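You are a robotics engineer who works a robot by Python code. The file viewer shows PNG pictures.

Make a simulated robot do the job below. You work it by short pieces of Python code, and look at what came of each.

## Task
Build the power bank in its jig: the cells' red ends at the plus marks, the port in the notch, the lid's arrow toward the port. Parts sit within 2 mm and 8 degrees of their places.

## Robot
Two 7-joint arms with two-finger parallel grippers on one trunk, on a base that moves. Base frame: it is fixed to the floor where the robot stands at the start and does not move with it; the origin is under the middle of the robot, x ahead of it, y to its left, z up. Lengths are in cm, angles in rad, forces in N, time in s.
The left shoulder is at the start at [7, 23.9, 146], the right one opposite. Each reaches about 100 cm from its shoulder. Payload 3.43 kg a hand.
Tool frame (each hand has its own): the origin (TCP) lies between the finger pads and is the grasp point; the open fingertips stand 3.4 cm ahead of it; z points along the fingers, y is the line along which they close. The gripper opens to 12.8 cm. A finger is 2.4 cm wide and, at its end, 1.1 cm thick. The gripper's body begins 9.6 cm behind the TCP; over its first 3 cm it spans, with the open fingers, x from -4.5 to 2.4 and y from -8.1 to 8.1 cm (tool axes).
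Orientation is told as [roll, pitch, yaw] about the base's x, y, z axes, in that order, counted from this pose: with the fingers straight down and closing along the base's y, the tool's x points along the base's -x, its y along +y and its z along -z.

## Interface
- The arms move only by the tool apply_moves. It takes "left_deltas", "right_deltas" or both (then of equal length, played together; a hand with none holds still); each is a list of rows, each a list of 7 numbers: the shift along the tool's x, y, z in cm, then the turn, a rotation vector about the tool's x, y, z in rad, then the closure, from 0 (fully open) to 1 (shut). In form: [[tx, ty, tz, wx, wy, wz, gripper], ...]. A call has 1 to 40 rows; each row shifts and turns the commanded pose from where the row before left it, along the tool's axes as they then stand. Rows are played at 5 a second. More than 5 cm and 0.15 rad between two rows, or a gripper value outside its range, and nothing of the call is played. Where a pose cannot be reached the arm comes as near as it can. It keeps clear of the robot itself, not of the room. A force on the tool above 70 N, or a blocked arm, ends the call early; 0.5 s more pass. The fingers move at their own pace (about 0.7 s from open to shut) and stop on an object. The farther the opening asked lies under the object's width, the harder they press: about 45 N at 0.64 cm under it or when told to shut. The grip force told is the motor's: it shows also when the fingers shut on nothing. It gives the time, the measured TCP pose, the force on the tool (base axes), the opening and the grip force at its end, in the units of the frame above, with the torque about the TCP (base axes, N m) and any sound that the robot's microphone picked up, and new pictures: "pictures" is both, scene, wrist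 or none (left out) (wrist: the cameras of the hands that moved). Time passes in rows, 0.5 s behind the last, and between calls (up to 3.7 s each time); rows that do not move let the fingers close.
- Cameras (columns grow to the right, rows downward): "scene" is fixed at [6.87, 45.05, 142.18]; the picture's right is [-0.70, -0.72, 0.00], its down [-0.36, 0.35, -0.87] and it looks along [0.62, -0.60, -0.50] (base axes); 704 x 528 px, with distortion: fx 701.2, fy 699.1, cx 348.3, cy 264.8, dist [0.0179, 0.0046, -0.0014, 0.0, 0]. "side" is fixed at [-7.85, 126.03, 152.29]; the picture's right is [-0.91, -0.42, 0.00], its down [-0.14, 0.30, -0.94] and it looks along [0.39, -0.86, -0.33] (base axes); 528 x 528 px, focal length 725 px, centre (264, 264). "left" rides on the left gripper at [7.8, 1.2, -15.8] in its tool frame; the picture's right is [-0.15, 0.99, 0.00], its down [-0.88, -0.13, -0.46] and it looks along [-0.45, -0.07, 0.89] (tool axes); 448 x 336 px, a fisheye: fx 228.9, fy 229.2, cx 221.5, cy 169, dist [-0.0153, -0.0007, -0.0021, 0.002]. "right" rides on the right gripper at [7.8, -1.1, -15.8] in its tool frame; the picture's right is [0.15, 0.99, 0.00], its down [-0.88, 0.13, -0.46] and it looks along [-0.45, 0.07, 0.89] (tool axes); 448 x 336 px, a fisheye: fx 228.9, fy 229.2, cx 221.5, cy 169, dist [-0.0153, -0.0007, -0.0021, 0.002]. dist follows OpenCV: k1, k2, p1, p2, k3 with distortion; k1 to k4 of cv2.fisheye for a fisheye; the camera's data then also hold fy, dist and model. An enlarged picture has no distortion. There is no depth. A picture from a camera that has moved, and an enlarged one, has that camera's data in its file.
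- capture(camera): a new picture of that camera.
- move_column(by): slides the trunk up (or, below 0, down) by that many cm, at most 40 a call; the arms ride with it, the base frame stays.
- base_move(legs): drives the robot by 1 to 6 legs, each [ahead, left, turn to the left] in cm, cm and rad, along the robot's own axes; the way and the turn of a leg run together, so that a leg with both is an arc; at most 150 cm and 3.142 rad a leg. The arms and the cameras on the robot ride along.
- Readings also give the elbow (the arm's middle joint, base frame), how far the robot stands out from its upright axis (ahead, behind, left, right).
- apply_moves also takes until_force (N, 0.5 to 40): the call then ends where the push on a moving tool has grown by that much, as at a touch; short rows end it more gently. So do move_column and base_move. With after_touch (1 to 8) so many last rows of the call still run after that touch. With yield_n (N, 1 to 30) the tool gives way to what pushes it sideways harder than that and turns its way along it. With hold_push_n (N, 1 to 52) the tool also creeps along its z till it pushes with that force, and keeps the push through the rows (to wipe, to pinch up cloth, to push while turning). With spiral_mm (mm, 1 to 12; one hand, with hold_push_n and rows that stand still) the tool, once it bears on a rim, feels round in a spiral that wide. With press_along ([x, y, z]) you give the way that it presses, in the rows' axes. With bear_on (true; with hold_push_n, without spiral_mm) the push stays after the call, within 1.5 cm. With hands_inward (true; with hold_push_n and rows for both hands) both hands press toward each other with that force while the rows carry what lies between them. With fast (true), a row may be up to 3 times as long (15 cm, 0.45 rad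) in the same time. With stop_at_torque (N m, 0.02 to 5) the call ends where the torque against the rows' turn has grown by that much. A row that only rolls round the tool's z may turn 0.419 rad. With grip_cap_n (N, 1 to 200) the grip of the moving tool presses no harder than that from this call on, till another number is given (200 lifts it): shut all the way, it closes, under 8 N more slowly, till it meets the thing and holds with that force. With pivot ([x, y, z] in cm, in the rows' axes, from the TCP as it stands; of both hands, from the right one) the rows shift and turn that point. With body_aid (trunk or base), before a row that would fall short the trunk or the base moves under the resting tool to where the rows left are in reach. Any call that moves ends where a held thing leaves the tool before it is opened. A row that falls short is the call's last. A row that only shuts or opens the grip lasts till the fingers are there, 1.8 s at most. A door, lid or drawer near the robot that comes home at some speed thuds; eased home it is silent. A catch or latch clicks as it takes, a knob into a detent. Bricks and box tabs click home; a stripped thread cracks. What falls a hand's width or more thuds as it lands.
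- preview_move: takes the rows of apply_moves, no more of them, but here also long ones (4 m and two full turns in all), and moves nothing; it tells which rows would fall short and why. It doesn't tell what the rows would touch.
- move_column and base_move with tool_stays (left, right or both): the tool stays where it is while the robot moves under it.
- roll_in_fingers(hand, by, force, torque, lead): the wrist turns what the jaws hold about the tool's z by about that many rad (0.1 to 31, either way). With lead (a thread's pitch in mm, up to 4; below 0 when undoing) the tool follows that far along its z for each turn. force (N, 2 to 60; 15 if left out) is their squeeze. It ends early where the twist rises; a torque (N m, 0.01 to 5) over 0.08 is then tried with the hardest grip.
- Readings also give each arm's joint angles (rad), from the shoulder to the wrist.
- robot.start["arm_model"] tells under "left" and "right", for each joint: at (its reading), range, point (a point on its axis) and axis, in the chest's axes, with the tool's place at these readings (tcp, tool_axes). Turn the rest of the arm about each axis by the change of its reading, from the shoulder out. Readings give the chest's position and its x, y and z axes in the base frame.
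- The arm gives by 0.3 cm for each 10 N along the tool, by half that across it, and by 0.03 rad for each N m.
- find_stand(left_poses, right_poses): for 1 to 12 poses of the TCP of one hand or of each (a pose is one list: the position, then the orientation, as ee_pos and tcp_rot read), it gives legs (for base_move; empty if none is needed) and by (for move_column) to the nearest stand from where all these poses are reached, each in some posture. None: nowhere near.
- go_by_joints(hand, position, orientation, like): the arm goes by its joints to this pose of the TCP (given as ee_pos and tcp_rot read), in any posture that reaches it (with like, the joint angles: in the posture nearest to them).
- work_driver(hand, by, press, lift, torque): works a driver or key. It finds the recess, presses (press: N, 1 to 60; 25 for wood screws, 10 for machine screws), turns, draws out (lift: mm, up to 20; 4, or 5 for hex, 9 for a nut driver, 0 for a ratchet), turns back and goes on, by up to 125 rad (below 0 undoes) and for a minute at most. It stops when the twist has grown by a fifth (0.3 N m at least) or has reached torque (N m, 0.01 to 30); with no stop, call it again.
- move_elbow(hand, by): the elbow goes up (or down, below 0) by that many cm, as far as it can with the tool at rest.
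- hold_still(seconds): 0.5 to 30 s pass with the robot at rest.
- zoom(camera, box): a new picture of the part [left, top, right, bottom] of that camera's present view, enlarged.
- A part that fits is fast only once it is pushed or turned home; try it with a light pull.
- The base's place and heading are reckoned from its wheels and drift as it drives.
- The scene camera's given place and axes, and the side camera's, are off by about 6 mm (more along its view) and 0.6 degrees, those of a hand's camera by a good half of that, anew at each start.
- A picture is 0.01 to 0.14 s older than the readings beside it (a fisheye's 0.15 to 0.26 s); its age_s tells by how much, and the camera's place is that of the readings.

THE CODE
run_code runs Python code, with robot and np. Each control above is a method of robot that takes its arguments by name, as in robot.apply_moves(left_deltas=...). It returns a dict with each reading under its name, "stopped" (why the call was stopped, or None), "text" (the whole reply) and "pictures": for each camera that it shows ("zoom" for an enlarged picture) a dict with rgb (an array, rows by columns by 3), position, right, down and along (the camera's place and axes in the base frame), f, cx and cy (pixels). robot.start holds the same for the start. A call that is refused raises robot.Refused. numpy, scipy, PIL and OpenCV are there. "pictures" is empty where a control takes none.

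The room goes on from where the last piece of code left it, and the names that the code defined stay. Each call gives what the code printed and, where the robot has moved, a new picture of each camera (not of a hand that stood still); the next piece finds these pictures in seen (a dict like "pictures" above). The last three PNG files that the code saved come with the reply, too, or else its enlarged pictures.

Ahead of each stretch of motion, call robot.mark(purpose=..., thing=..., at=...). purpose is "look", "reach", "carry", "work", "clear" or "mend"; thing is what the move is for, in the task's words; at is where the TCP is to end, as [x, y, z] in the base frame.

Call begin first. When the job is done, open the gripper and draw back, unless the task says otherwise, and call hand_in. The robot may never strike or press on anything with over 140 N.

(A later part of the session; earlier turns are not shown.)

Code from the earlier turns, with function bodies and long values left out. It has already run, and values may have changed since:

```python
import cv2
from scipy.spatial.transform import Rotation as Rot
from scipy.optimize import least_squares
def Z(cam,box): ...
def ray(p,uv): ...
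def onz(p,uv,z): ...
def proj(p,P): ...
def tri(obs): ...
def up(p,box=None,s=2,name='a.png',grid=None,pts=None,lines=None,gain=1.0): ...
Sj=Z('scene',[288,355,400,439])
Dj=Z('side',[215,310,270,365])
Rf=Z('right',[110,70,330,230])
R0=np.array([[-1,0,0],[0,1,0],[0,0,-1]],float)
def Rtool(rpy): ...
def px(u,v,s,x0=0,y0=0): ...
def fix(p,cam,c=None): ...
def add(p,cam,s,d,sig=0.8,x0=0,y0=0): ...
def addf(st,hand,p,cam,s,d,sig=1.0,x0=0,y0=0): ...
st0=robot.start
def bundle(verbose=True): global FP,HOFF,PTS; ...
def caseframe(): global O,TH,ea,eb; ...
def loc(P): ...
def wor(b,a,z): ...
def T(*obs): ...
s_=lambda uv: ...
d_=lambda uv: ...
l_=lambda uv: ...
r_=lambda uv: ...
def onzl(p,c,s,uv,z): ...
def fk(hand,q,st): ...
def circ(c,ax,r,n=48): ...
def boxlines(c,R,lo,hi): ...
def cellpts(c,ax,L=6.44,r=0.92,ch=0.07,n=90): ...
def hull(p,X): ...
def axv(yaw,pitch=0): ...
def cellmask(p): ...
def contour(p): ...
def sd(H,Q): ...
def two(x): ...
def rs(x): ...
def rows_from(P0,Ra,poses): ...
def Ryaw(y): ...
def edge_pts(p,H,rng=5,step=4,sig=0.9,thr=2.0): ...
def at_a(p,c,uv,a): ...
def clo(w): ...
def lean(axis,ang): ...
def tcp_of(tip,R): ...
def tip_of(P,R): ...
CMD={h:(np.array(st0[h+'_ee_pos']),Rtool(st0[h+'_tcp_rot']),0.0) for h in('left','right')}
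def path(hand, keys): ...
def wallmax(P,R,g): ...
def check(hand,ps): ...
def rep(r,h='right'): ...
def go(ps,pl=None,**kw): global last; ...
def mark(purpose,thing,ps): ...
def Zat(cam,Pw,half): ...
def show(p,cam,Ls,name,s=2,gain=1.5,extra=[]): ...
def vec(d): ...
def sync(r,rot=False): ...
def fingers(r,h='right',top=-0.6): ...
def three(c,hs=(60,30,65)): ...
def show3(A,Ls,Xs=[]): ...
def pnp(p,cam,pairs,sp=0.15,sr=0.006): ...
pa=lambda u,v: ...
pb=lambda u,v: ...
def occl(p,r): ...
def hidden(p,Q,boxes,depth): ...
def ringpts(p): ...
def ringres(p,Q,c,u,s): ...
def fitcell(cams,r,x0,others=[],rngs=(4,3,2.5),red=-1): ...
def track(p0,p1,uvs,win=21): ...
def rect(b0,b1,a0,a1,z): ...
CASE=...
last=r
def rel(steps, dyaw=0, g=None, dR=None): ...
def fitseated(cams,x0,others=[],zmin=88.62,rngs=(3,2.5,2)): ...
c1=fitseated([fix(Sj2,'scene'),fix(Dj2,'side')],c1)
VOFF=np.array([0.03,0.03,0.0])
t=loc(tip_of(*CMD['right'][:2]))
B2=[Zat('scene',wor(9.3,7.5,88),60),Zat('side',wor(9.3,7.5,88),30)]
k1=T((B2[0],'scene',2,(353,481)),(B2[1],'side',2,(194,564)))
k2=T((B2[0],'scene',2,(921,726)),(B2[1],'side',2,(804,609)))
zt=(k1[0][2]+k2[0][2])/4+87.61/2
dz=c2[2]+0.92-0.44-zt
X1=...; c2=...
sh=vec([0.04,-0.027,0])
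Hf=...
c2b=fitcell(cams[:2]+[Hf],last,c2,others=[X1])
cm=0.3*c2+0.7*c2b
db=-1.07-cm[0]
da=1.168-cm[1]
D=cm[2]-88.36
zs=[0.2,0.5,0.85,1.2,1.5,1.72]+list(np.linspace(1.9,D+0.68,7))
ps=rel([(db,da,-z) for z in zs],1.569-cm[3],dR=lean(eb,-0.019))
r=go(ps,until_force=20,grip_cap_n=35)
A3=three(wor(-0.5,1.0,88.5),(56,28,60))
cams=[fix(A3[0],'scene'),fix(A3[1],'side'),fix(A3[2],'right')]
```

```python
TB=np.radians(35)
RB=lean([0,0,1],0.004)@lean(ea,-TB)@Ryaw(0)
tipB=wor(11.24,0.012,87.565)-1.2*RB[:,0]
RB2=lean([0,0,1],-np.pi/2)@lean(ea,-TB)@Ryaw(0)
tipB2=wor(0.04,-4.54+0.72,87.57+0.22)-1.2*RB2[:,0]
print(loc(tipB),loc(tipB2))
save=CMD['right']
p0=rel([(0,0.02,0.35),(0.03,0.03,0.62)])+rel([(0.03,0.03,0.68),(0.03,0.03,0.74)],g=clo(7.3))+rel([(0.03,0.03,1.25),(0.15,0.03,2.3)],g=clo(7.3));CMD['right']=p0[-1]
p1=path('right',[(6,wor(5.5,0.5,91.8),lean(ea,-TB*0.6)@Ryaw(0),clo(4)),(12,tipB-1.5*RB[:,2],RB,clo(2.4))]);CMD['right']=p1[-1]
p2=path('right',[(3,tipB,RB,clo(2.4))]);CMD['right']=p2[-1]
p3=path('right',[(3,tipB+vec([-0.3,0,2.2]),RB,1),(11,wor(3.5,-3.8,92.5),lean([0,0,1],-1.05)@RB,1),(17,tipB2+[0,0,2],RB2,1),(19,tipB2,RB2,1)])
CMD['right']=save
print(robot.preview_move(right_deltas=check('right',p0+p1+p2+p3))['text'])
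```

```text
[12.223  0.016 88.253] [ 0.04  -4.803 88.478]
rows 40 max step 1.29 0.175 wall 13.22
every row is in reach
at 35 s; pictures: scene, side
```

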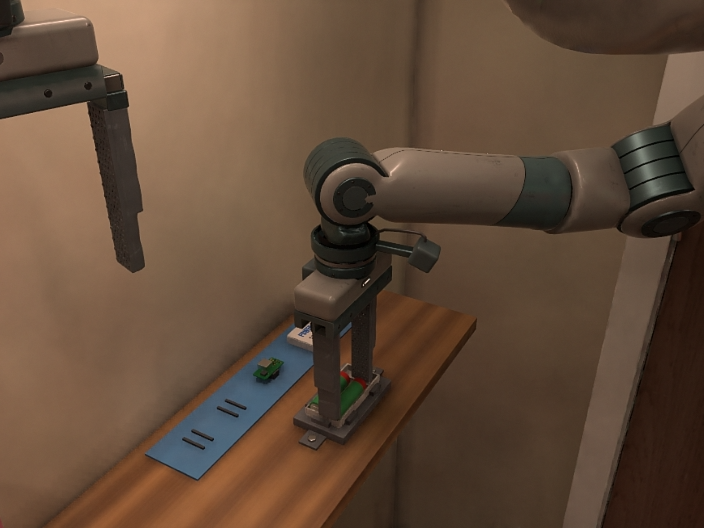

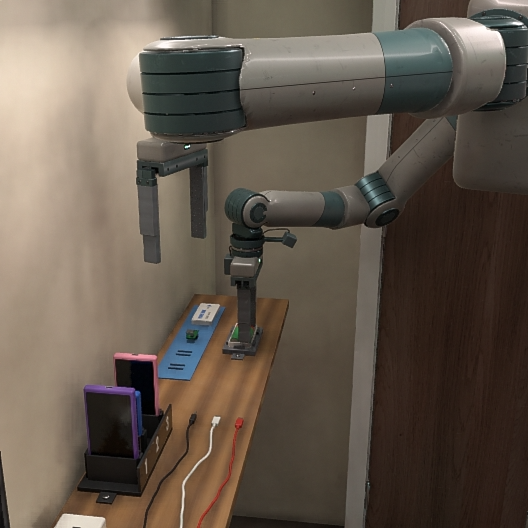

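```python
mark('clear','second cell',p0);r=go(p0,grip_cap_n=20)
ps=path('right',[(6,wor(5.5,0.5,91.9),lean(ea,-TB*0.6)@Ryaw(0),clo(4)),(12,tipB-1.2*RB[:,2],RB,clo(2.4))]);ps+=[ps[-1]]
mark('reach','board with the port',ps);r=go(ps)
Rj_=np.stack([eb,ea,[0,0,1]],1)
def boardlines(c,R):   # c: middle of the board's top face; R columns: toward the port, across, up
    return boxlines(c,R,[-0.99,-2.04,-0.16],[0.99,2.04,0])+boxlines(c,R,[-0.16,-0.69,0],[1.21,0.69,0.64])+boxlines(c,R,[-0.66,1.04,0],[0.02,1.73,0.41])
cB=wor(10.97,0.015,87.345);RBd=lean([0,0,1],0.004)@Rj_
A3=three(wor(11.3,0,88.2),(40,22,40))
VOFF=np.zeros(3)
show3(A3,fingers(r)+boardlines(cB,RBd))
```

```text
rows 6 max step 1.06 0.0 wall 3.81
t 37.0 stopped None tip [-0.934  1.178 90.431] cmd [-0.886  1.204 90.32 ] rot err [0.    0.002 0.001] w 7.31 grip 0.1 F [-0.2, -0.3, 0.7] T [0.01, -0.01, 0.0]
{"right joints allow a turn about the tool's z of": [2.094, -4.189]} [0.44, 0.21, 145.79] [0.12, -0.09, -0.003] [35.15, -26.39, 113.43]
rows 13 max step 1.21 0.07 wall 12.53
t 40.0 stopped None tip [11.42   0.104 89.255] cmd [11.535  0.013 89.236] rot err [-0.001 -0.     0.   ] w 2.39 grip 0.1 F [0.2, -0.2, 0.1] T [-0.03, -0.01, -0.02]
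{"right joints allow a turn about the tool's z of": [1.745, -5.061]} [0.44, 0.2, 145.81] [0.12, -0.09, -0.003] [32.33, -29.41, 111.89]
at 40 s; pictures: scene, right, side, a.png, b.png, c.png
```

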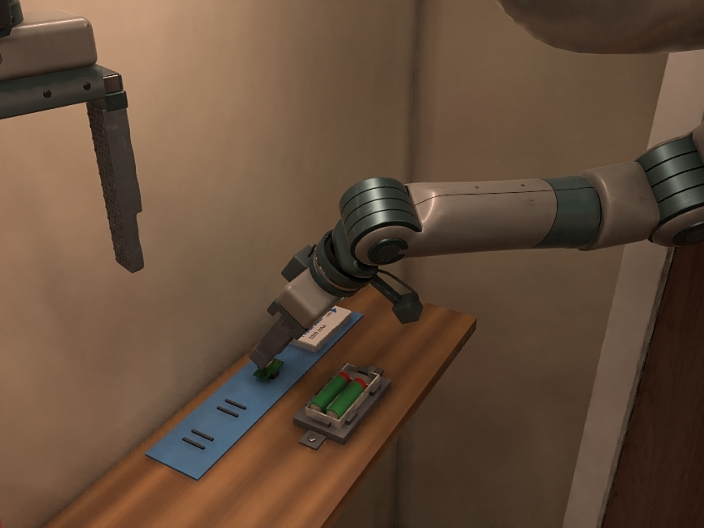

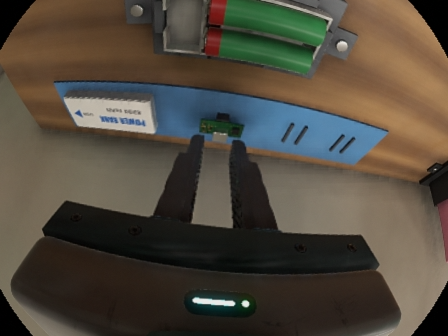

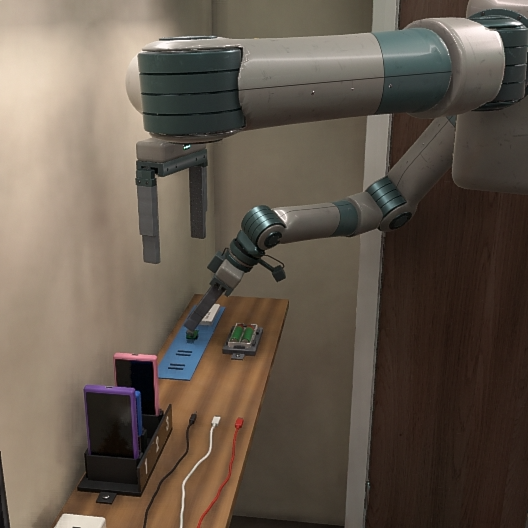

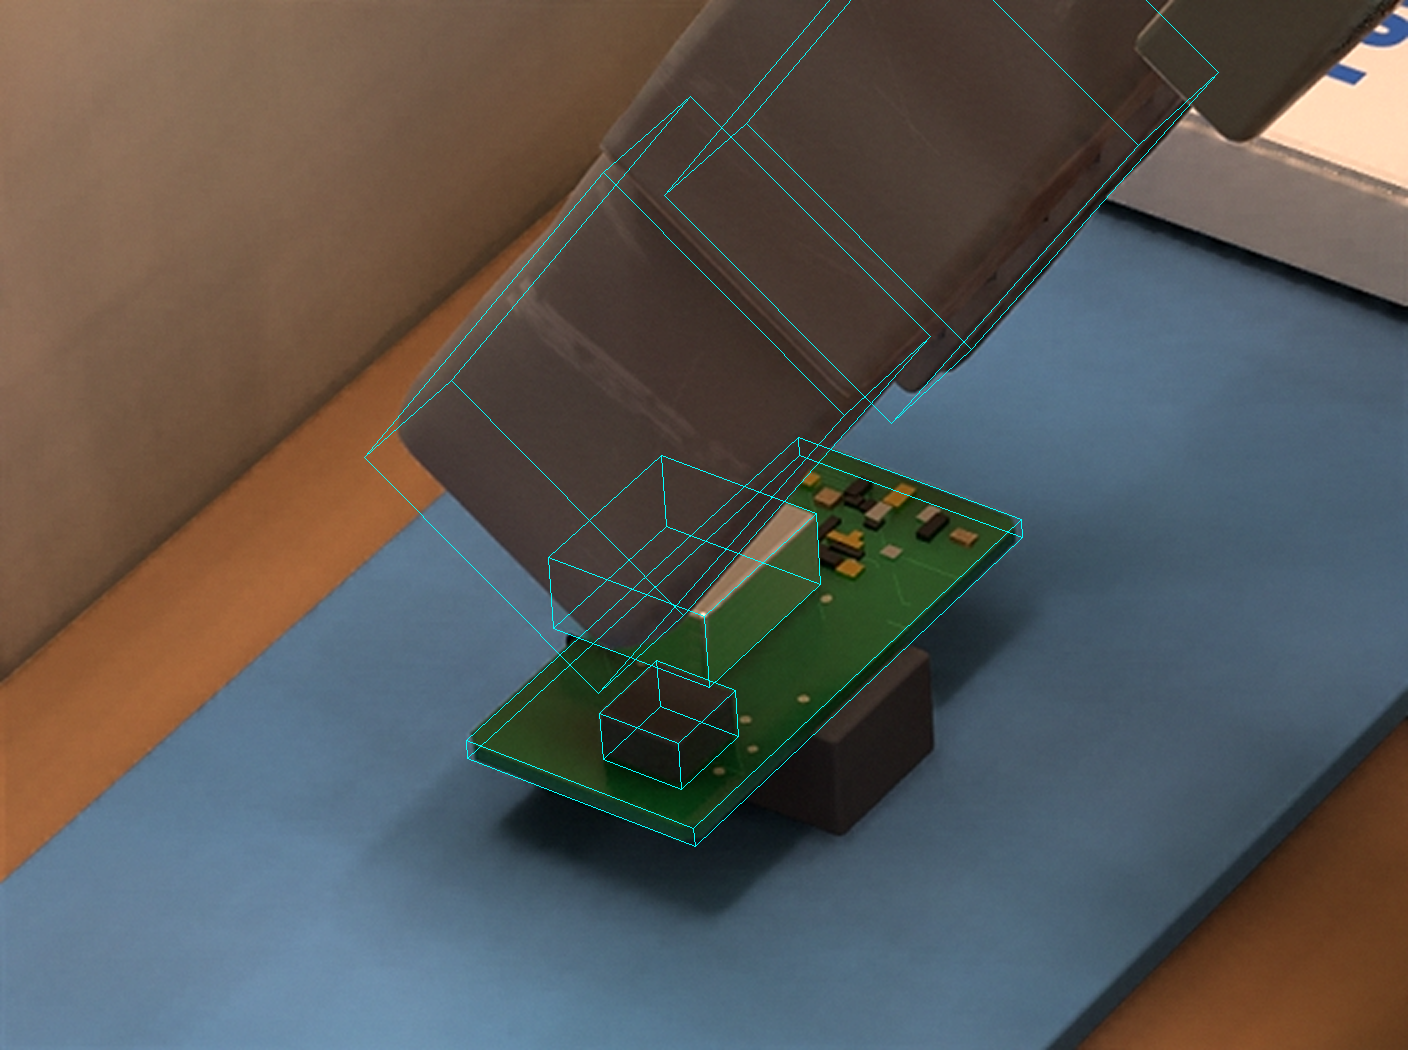

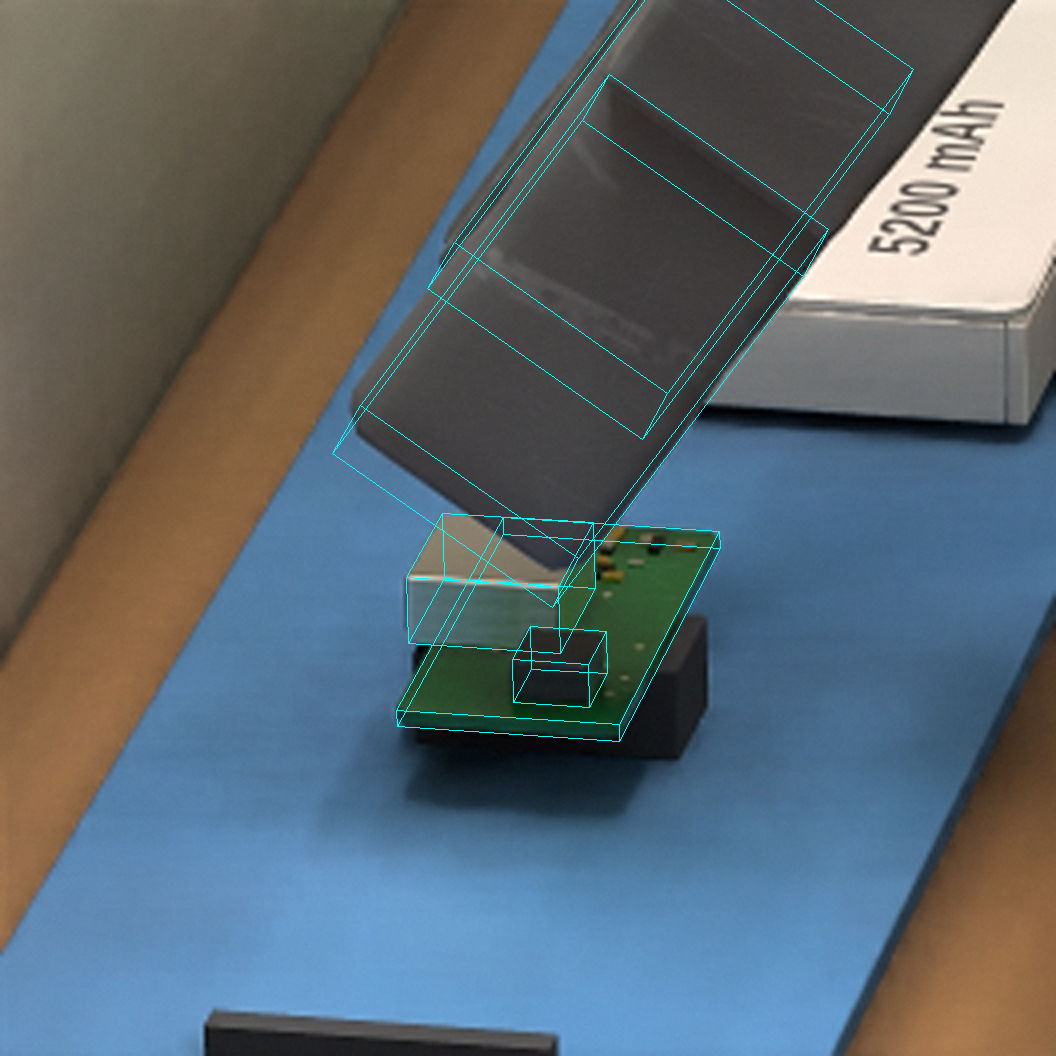

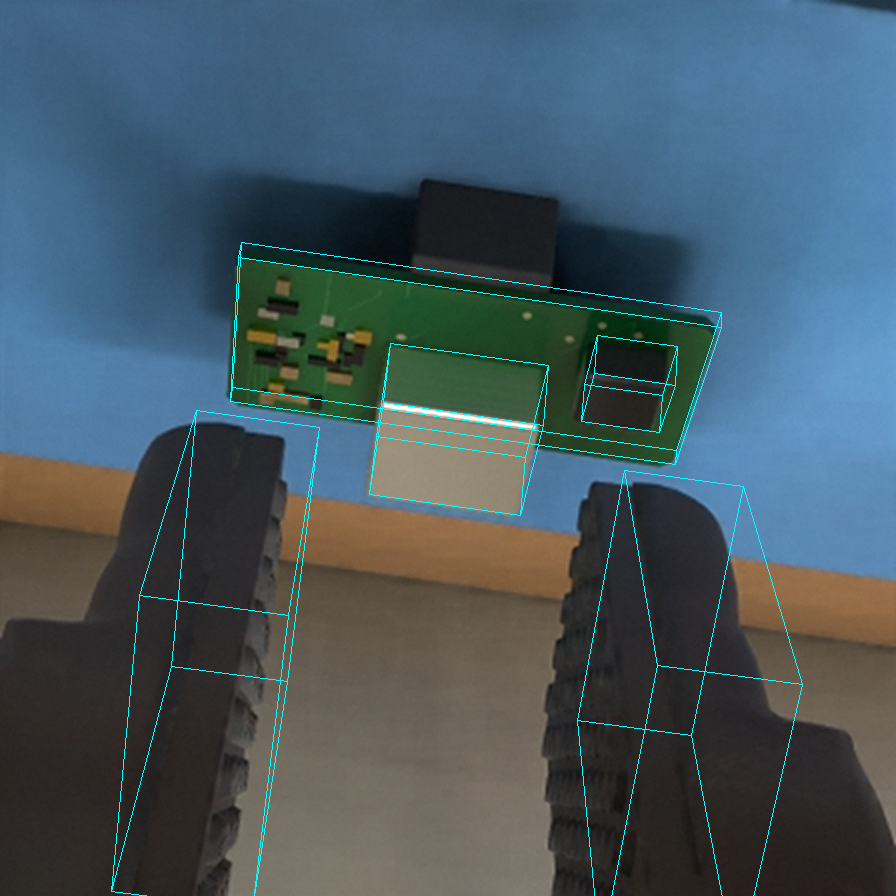

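```python
def camT(p): return np.array(p['position']),np.stack([p['right'],p['down'],p['along']],1)
o0,A0=camT(fix(Rf,'right'));TC_t=A0.T@(np.array(st0['right_ee_pos'])-o0);TC_R=A0.T@Rtool(st0['right_tcp_rot'])
def hand_from(pf):
    o,A=camT(pf);return o+A@TC_t,A@TC_R
def fake(P,R,w): return {'right_ee_pos':P,'right_tcp_rot':Rot.from_matrix(R@R0.T).as_euler('xyz'),'right_gripper_width':w}
P,R=hand_from(fix(A3[2],'right'));print('by camera data',loc(tip_of(P,R)))
HB=pnp(A3[2],'right',[(PTS['d1'],px(402,337,2)),(PTS['d2'],px(527,316,2)),(PTS['d3'],px(569,339,2)),(PTS['d4'],px(602,326,2)),(PTS['u1'],px(367,495,2)),(PTS['u4'],px(519,516,2)),(PTS['u2'],px(379,404,2)),(PTS['u3'],px(538,427,2))],sp=0.07,sr=0.003)
P,R=hand_from(HB);print('by pnp',loc(tip_of(P,R)),Rot.from_matrix(R@RB.T).as_rotvec())
X,e=tri([(fix(A3[0],'scene'),px(907,396,2)),(HB,px(285,439,2))]);print(loc(X),e,loc(X-R@np.array([FP[0],-2.39/2-FP[1],0])))
Ls=fingers(fake(P,R,2.39))
show(A3[0],'scene',Ls,'a.png');show(A3[1],'side',Ls,'b.png')
Sj2=Z('scene',[288,355,400,439]);Dj2=Z('side',[215,310,270,365]);cj=[fix(Sj2,'scene'),fix(Dj2,'side')]
c2=fitseated(cj,[-1.05,1.18,88.36,1.57,0]);X2=cellpts(wor(*c2[:3]),axv(c2[3],c2[4]),6.41)
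c1=fitseated(cj,c1,others=[X2])
def caseshift(Sx,Dx):
    for n,us,ud in(('A',(750,99),(415,253)),('B',(1152,244),(817,280)),('C',(654,829),(686,647)),('D',(226,656),(260,617))):
        o=[]
        for p0_,p1_,u in((Sj,Sx,us),(Dj,Dx,ud)):
            g=lambda p:cv2.cvtColor(p['rgb'],cv2.COLOR_RGB2GRAY)
            o.append(cv2.calcOpticalFlowPyrLK(g(p0_),g(p1_),np.float32([px(*u,2)])[:,None],None,winSize=(11,11),maxLevel=0)[0][0,0])
        print(n,loc(onz(fix(Sx,'scene'),o[0],88.28))-onzl(Sj,'scene',2,us,88.28),loc(onz(fix(Dx,'side'),o[1],88.28))-onzl(Dj,'side',2,ud,88.28))
caseshift(Sj2,Dj2)
show(Sj2,'scene',[L+sh for L in CASE[:2]],'c.png')
```

```text
by camera data [11.456 -0.156 89.393]
pnp shift [-0.085  0.047  0.031] [-0.    -0.001  0.004] res [-0.3  0.6  0.9  0.1  0.9 -0.1  0.3 -0.4  0.1  0.1 -1.4  0.3 -0.3 -0.4 -0.2 -0. ]
by pnp [11.377 -0.133 89.431] [ 0.001 -0.001 -0.006]
[10.5   -1.417 88.689] [0.02, 0.02] [11.456 -0.141 89.358]
seated [-1.066  1.251 88.34   1.575  0.002  0.704] 0.17573640847120942
seated [ 1.167  1.25  88.386  1.566  0.     0.681] 0.24790158338328183
A [-0.672  1.502  0.   ] [-0.382  2.403  0.   ]
B [0.028 0.056 0.   ] [0.033 0.097 0.   ]
C [0.045 0.037 0.   ] [0.054 0.028 0.   ]
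D [0.03  0.003 0.   ] [ 0.028 -0.004  0.   ]
at 40 s; pictures: a.png, b.png, c.png
```

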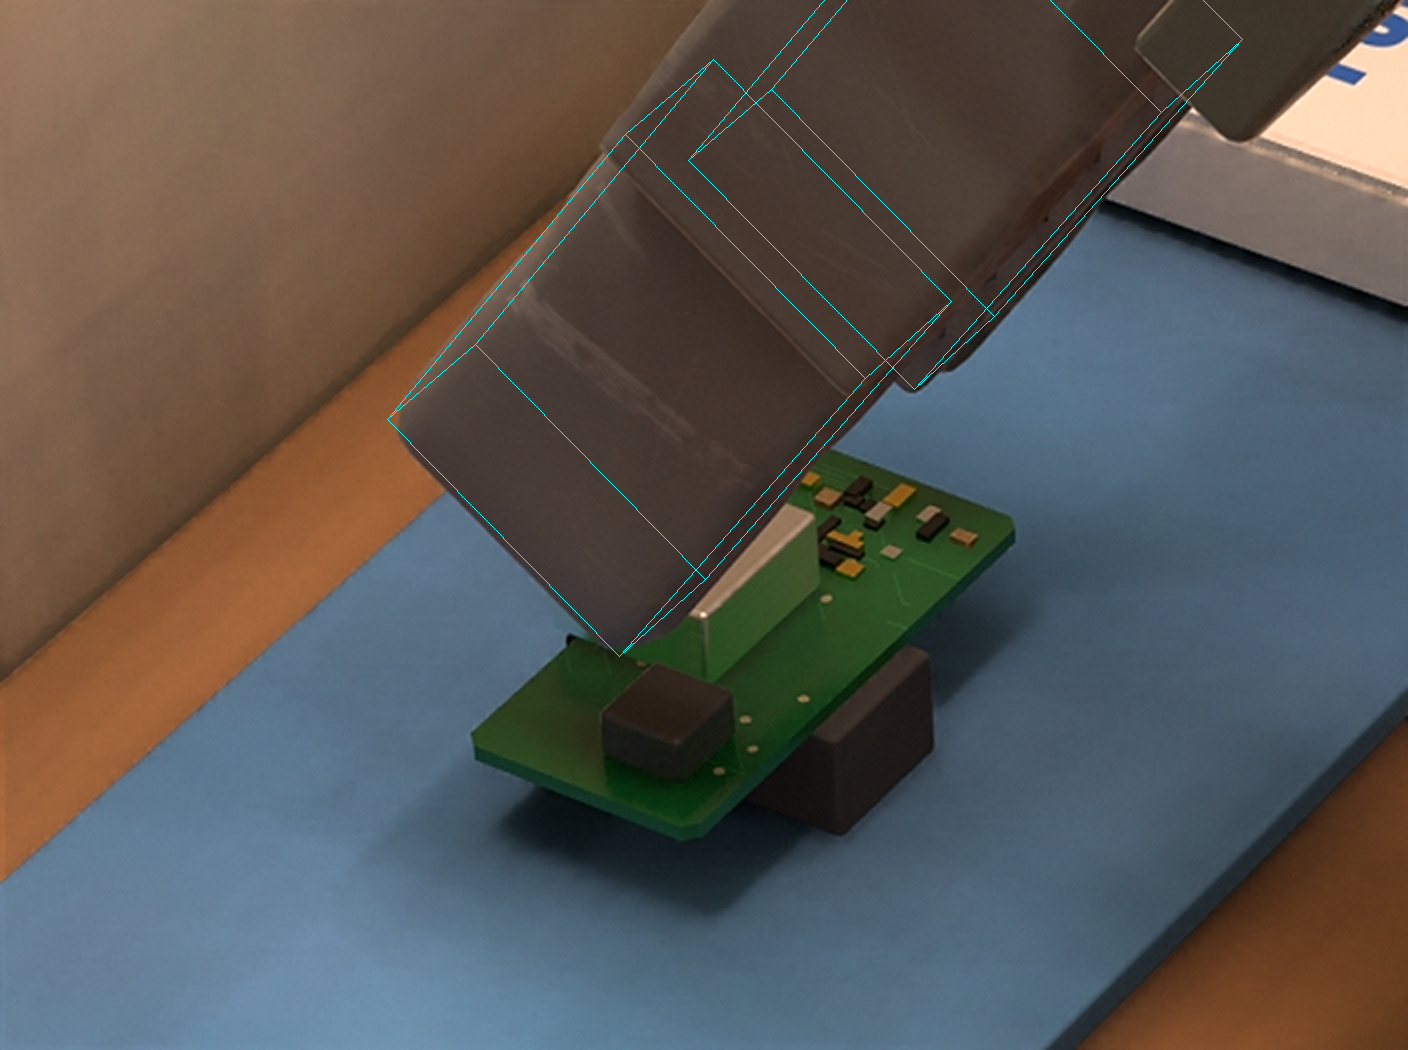

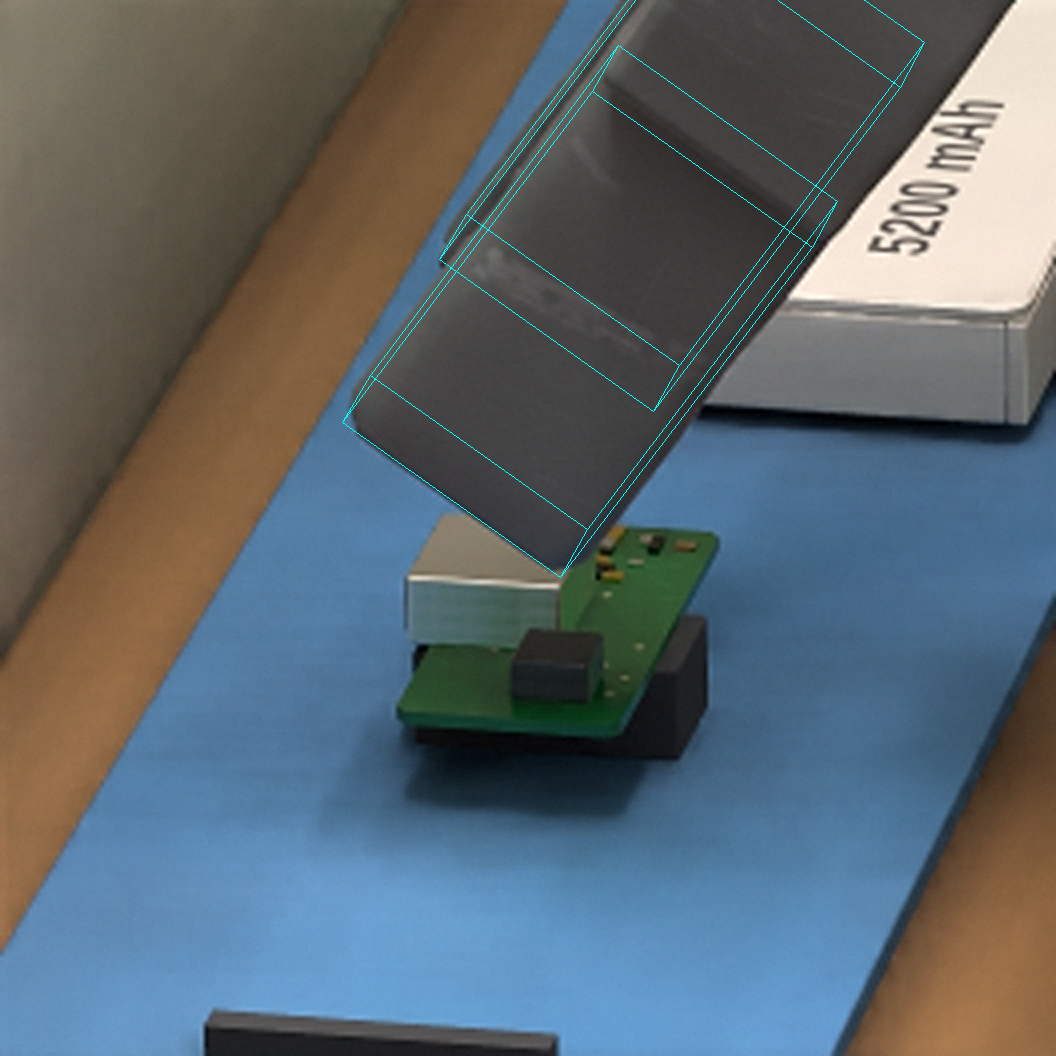

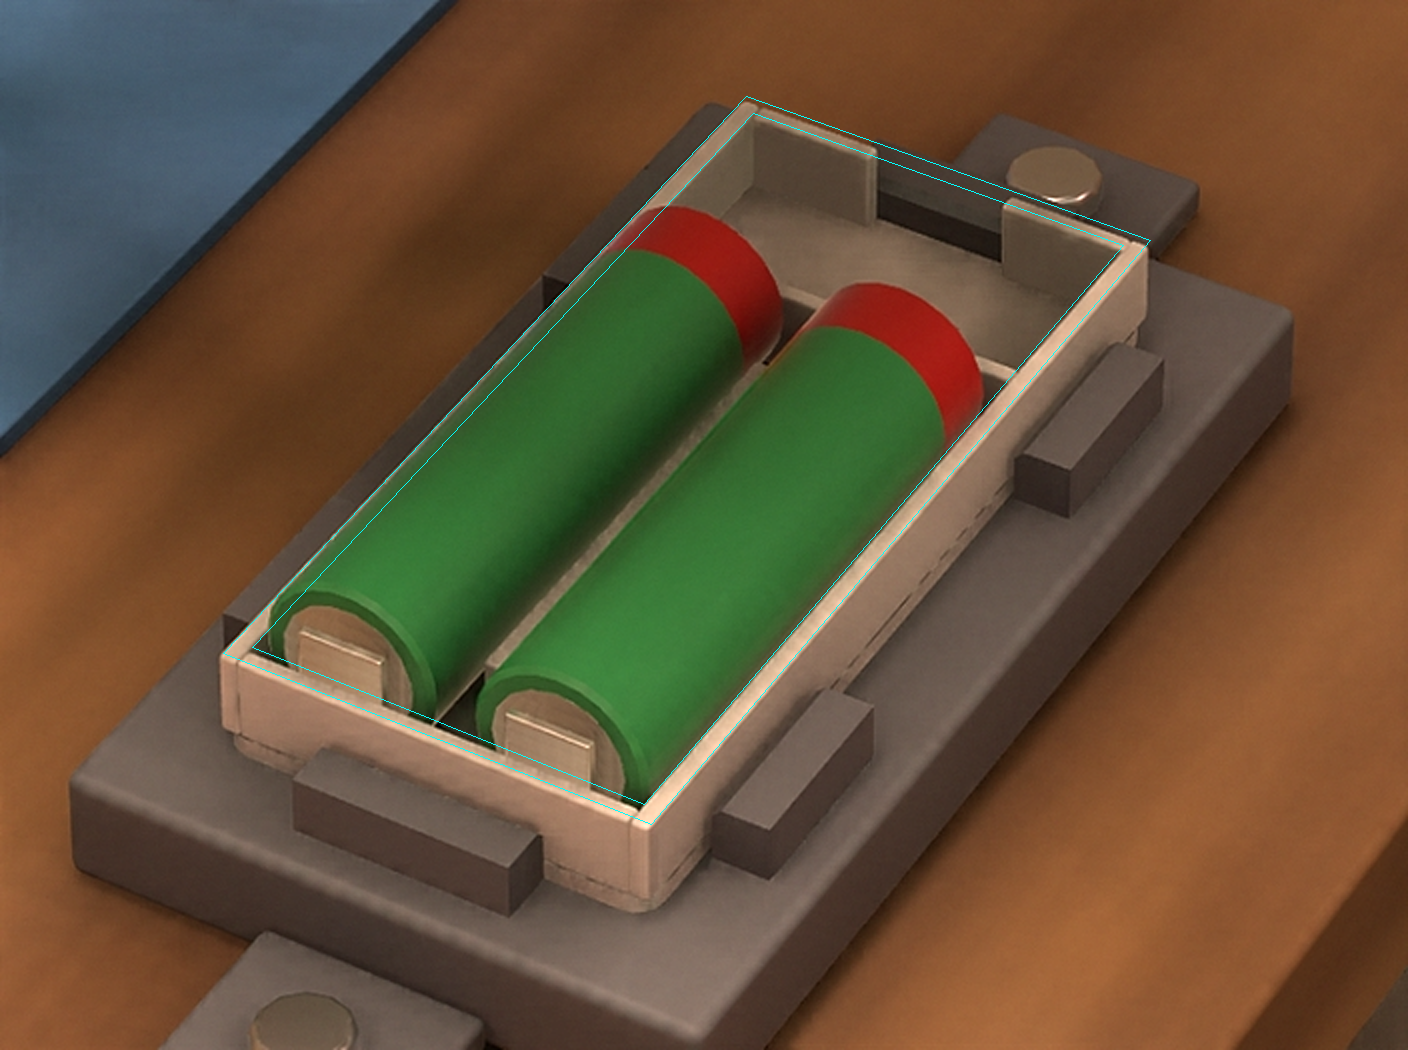

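```python
sh=vec([0.04,0.022,0])
def settip(t): CMD['right']=(tcp_of(wor(*t),CMD['right'][1]),)+tuple(CMD['right'][1:])
settip([11.39,-0.14,89.37])
RBc=lean([0,0,1],0.003)@RB
ps=[(tcp_of(tipB-d*RB[:,2],RBc),RBc,clo(w)) for d,w in((0.9,2.4),(0.45,2.4),(0.13,2.0),(0,2.0))]
mark('reach','board with the port',ps);r=go(ps)
A3=three(wor(11.3,0,88.0),(40,22,40))
pB=[(PTS['d1'],px(402,337,2)),(PTS['d2'],px(527,316,2)),(PTS['d3'],px(569,339,2)),(PTS['d4'],px(602,326,2))]
P,R=hand_from(fix(A3[2],'right'));print('by camera data',loc(tip_of(P,R)))
show3(A3,fingers(fake(P,R,r['right_gripper_width']),top=2.0))
```

```text
rows 4 max step 0.52 0.003 wall 13.22
t 41.1 stopped None tip [12.35   0.127 88.273] cmd [12.223  0.016 88.253] rot err [-0.002  0.     0.006] w 2.03 grip 0.0 F [-0.8, 0.4, 0.7] T [-0.01, -0.04, 0.03]
{"right joints allow a turn about the tool's z of": [1.745, -5.061]} [0.44, 0.2, 145.81] [0.12, -0.09, -0.003] [32.77, -28.86, 111.74]
by camera data [12.434  0.008 88.284]
at 41 s; pictures: scene, right, side, a.png, b.png, c.png
```

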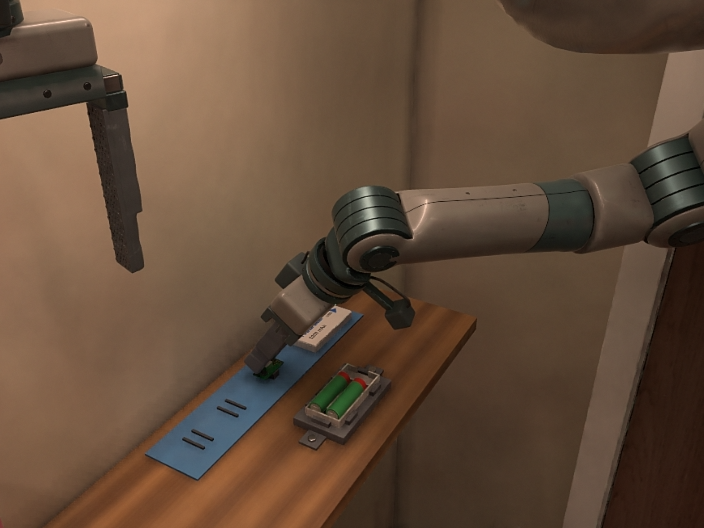

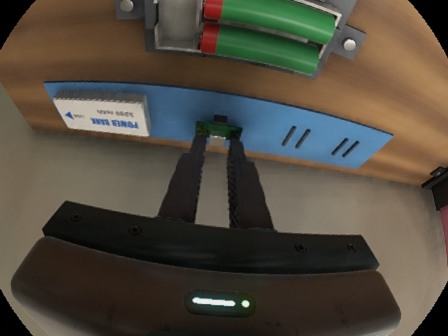

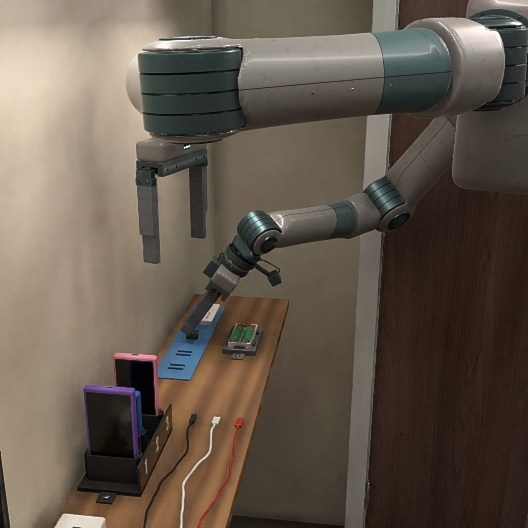

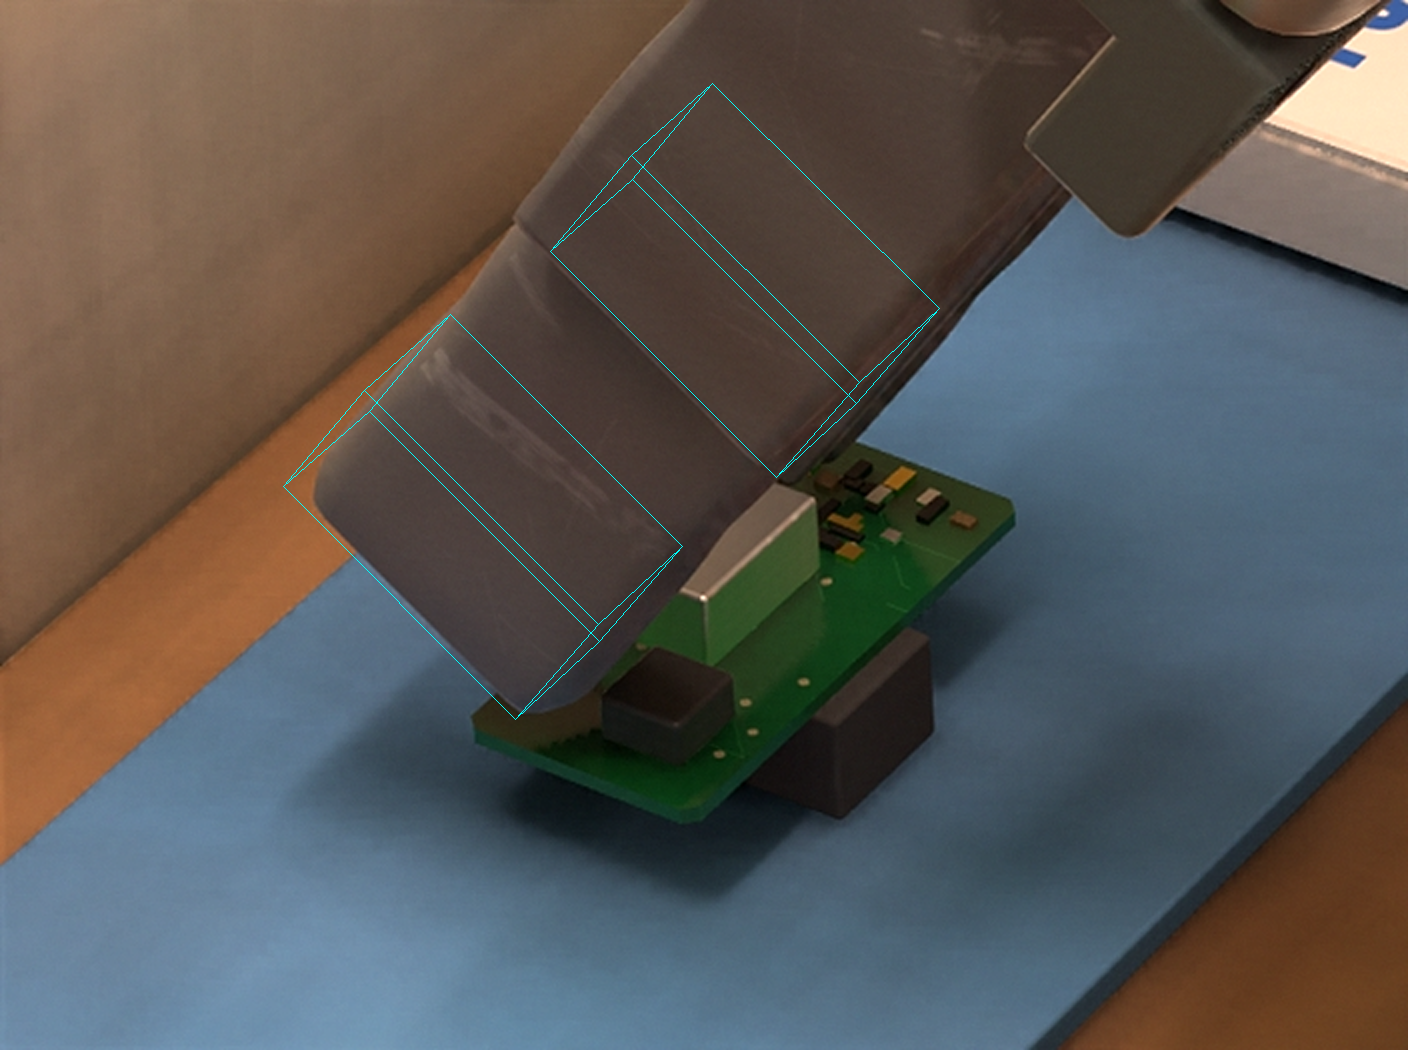

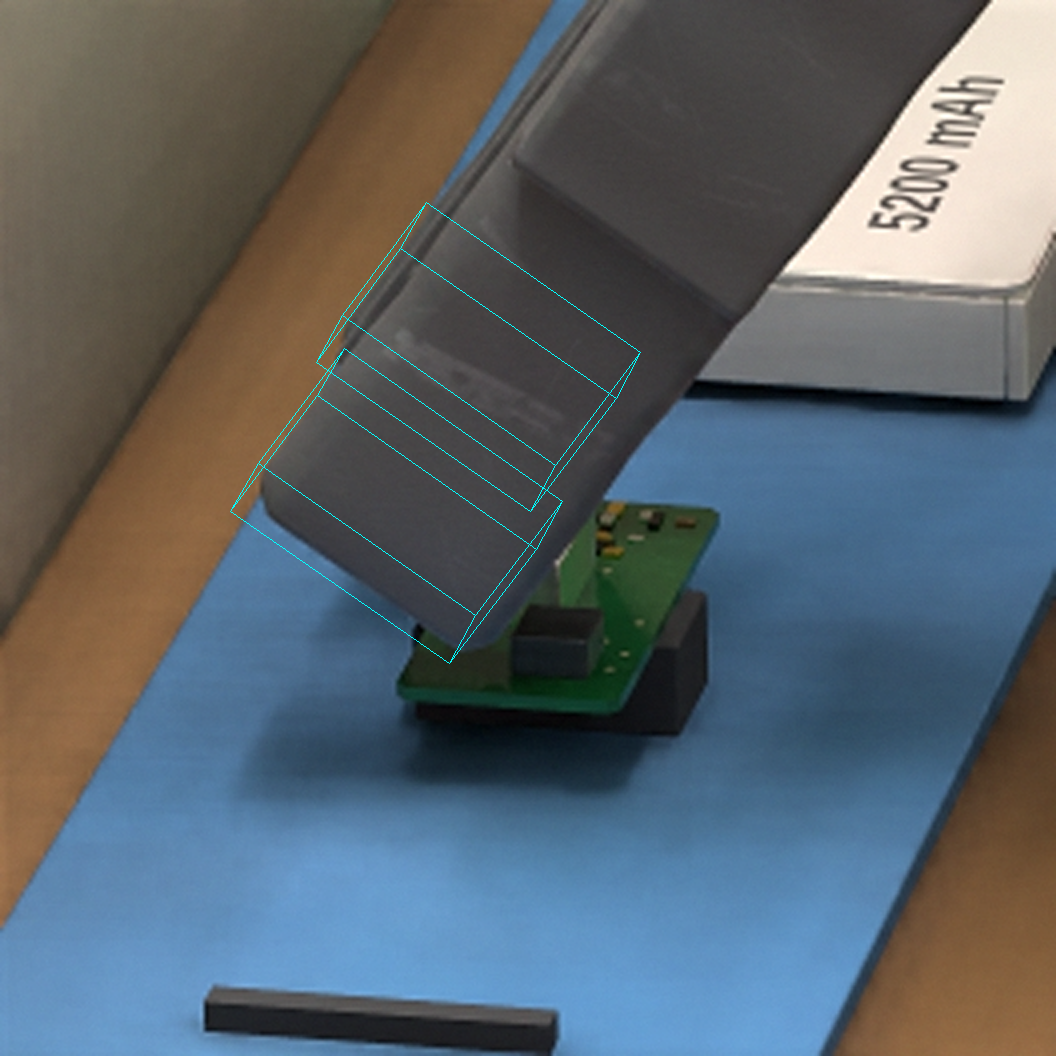

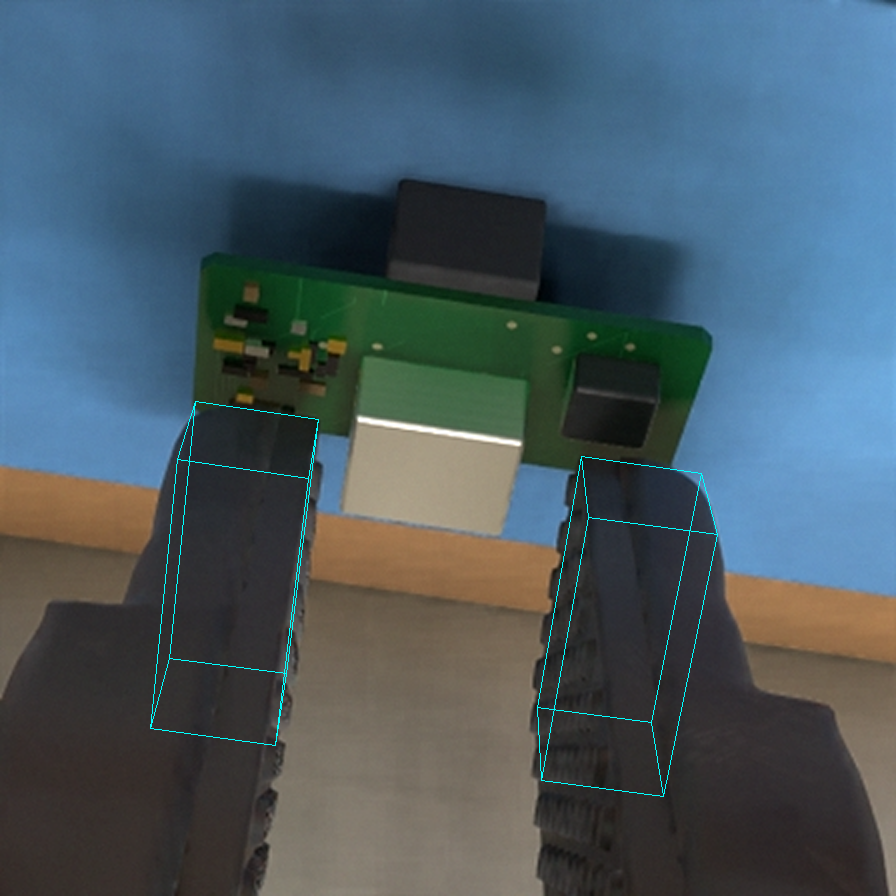

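```python
HB=pnp(A3[2],'right',[(PTS['d1'],px(377,346,2)),(PTS['d2'],px(512,325,2)),(PTS['d3'],px(557,350,2)),(PTS['d4'],px(592,336,2)),(PTS['d5'],px(630,347,2)),(PTS['u1'],px(341,512,2)),(PTS['u4'],px(503,535,2)),(PTS['u2'],px(354,417,2)),(PTS['u3'],px(524,442,2))],sp=0.12,sr=0.003)
P,R=hand_from(HB);print('by pnp',loc(tip_of(P,R)),Rot.from_matrix(R@RB.T).as_rotvec())
def fit_tip(R,w,obs,lines,t0):
    def f(t):
        P=tcp_of(wor(*t),R);r=[]
        for p,(sx,sy),uv in obs: r+=list(proj(p,P+R@np.array([sx*FP[0],sy*(w/2+FP[1]),3.4]))[0]-uv)
        for p,a,b,uv in lines:
            u=proj(p,[P+R@np.array(a),P+R@np.array(b)]);e=u[1]-u[0];e/=np.linalg.norm(e);d=uv-u[0];r.append(e[0]*d[1]-e[1]*d[0])
        return np.array(r)
    s=least_squares(f,t0);print('tip',s.x,s.fun.round(1));return s.x
w=2.03;Dq=fix(A3[1],'side');Sq=fix(A3[0],'scene')
t=fit_tip(RB,w,[(HB,(1,1),px(580,457,2)),(HB,(1,-1),px(319,420,2)),(Sq,(1,-1),px(789,490,2))],
 [(Dq,[1.2,w/2+0.1,3.4],[1.2,w/2+0.1,2],px(553,568,2)),(Dq,[-1.2,w/2+0.85,3.4],[1.2,w/2+0.85,3.4],px(360,586,2)),(Sq,[-1.2,w/2+0.85,3.4],[1.2,w/2+0.85,3.4],px(420,613,2))],[12.25,0.05,88.25])
print('low corner',loc(wor(*t)+1.2*RB[:,0]))
```

```text
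pnp shift [-0.223  0.153  0.076] [-0.001 -0.001  0.002] res [ 0.5  0.6  0.8  0.1  0.7 -0.4  0.2 -0.4  0.1 -0.8  0.3  0.2 -1.6  0.3 -0.4 -0.1 -0.7  0.4]
by pnp [12.224  0.146 88.378] [0.001 0.001 0.005]
tip [12.266  0.164 88.29 ] [ 1.9 -2.9  1.5 -3.1 -3.1  2.9  6.4  1.   5.7]
low corner [11.283  0.16  87.602]
at 41 s; pictures: none, as the robot has not moved
```

```python
settip([12.25,0.15,88.30])
d=(-0.03,-0.13,-0.05)
r=go(rel([d],-0.003)+rel([d],-0.003,g=clo(0.6)),grip_cap_n=20)
G3=three(wor(11.3,0,88.0),(40,22,40))
if 1.0<r['right_gripper_width']<1.5 and r['right_grip_force']>10:
    g=CMD['right'][2];Rz=lambda a:lean([0,0,1],a)
    tipB2=wor(0.04,-4.54+0.022+0.72,87.57+0.22)-1.2*RB2[:,0]
    ps=path('right',[(4,tipB+vec([-0.4,0,2.2]),Rz(-0.03)@RB,g),(15,wor(3.2,-4.0,91.8),Rz(-1.15)@RB,g),(21,tipB2+[0,0,1.45],RB2,g)]);ps+=[ps[-1]]
    mark('carry','board with the port',ps);r=go(ps)
    A3=three(wor(0,-3.5,88.7),(40,22,40));show3(A3,[])
else: show3(G3,[])
```

```text
rows 2 max step 0.14 0.003 wall 13.21
t 41.9 stopped None tip [12.159  0.089 88.207] cmd [12.22  0.02 88.25] rot err [-0.003  0.003 -0.001] w 1.3 grip 18.3 F [0.7, -0.2, 0.4] T [0.04, 0.0, 0.0]
{"right joints allow a turn about the tool's z of": [1.745, -5.061]} [0.43, 0.2, 145.82] [0.12, -0.09, -0.003] [32.39, -28.7, 111.75]
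rows 22 max step 0.91 0.133 wall 13.17
t 48.2 stopped None tip [ 0.06  -4.672 89.813] cmd [ 0.04  -4.781 89.928] rot err [-0.005  0.003  0.002] w 1.3 grip 18.6 F [1.3, 0.0, -1.3] T [0.02, 0.01, -0.03]
{"right joints allow a turn about the tool's z of": [0.524, -5.934]} [0.47, 0.26, 145.76] [0.12, -0.09, -0.003] [42.39, -20.1, 122.12]
at 48 s; pictures: scene, right, side, a.png, b.png, c.png
```

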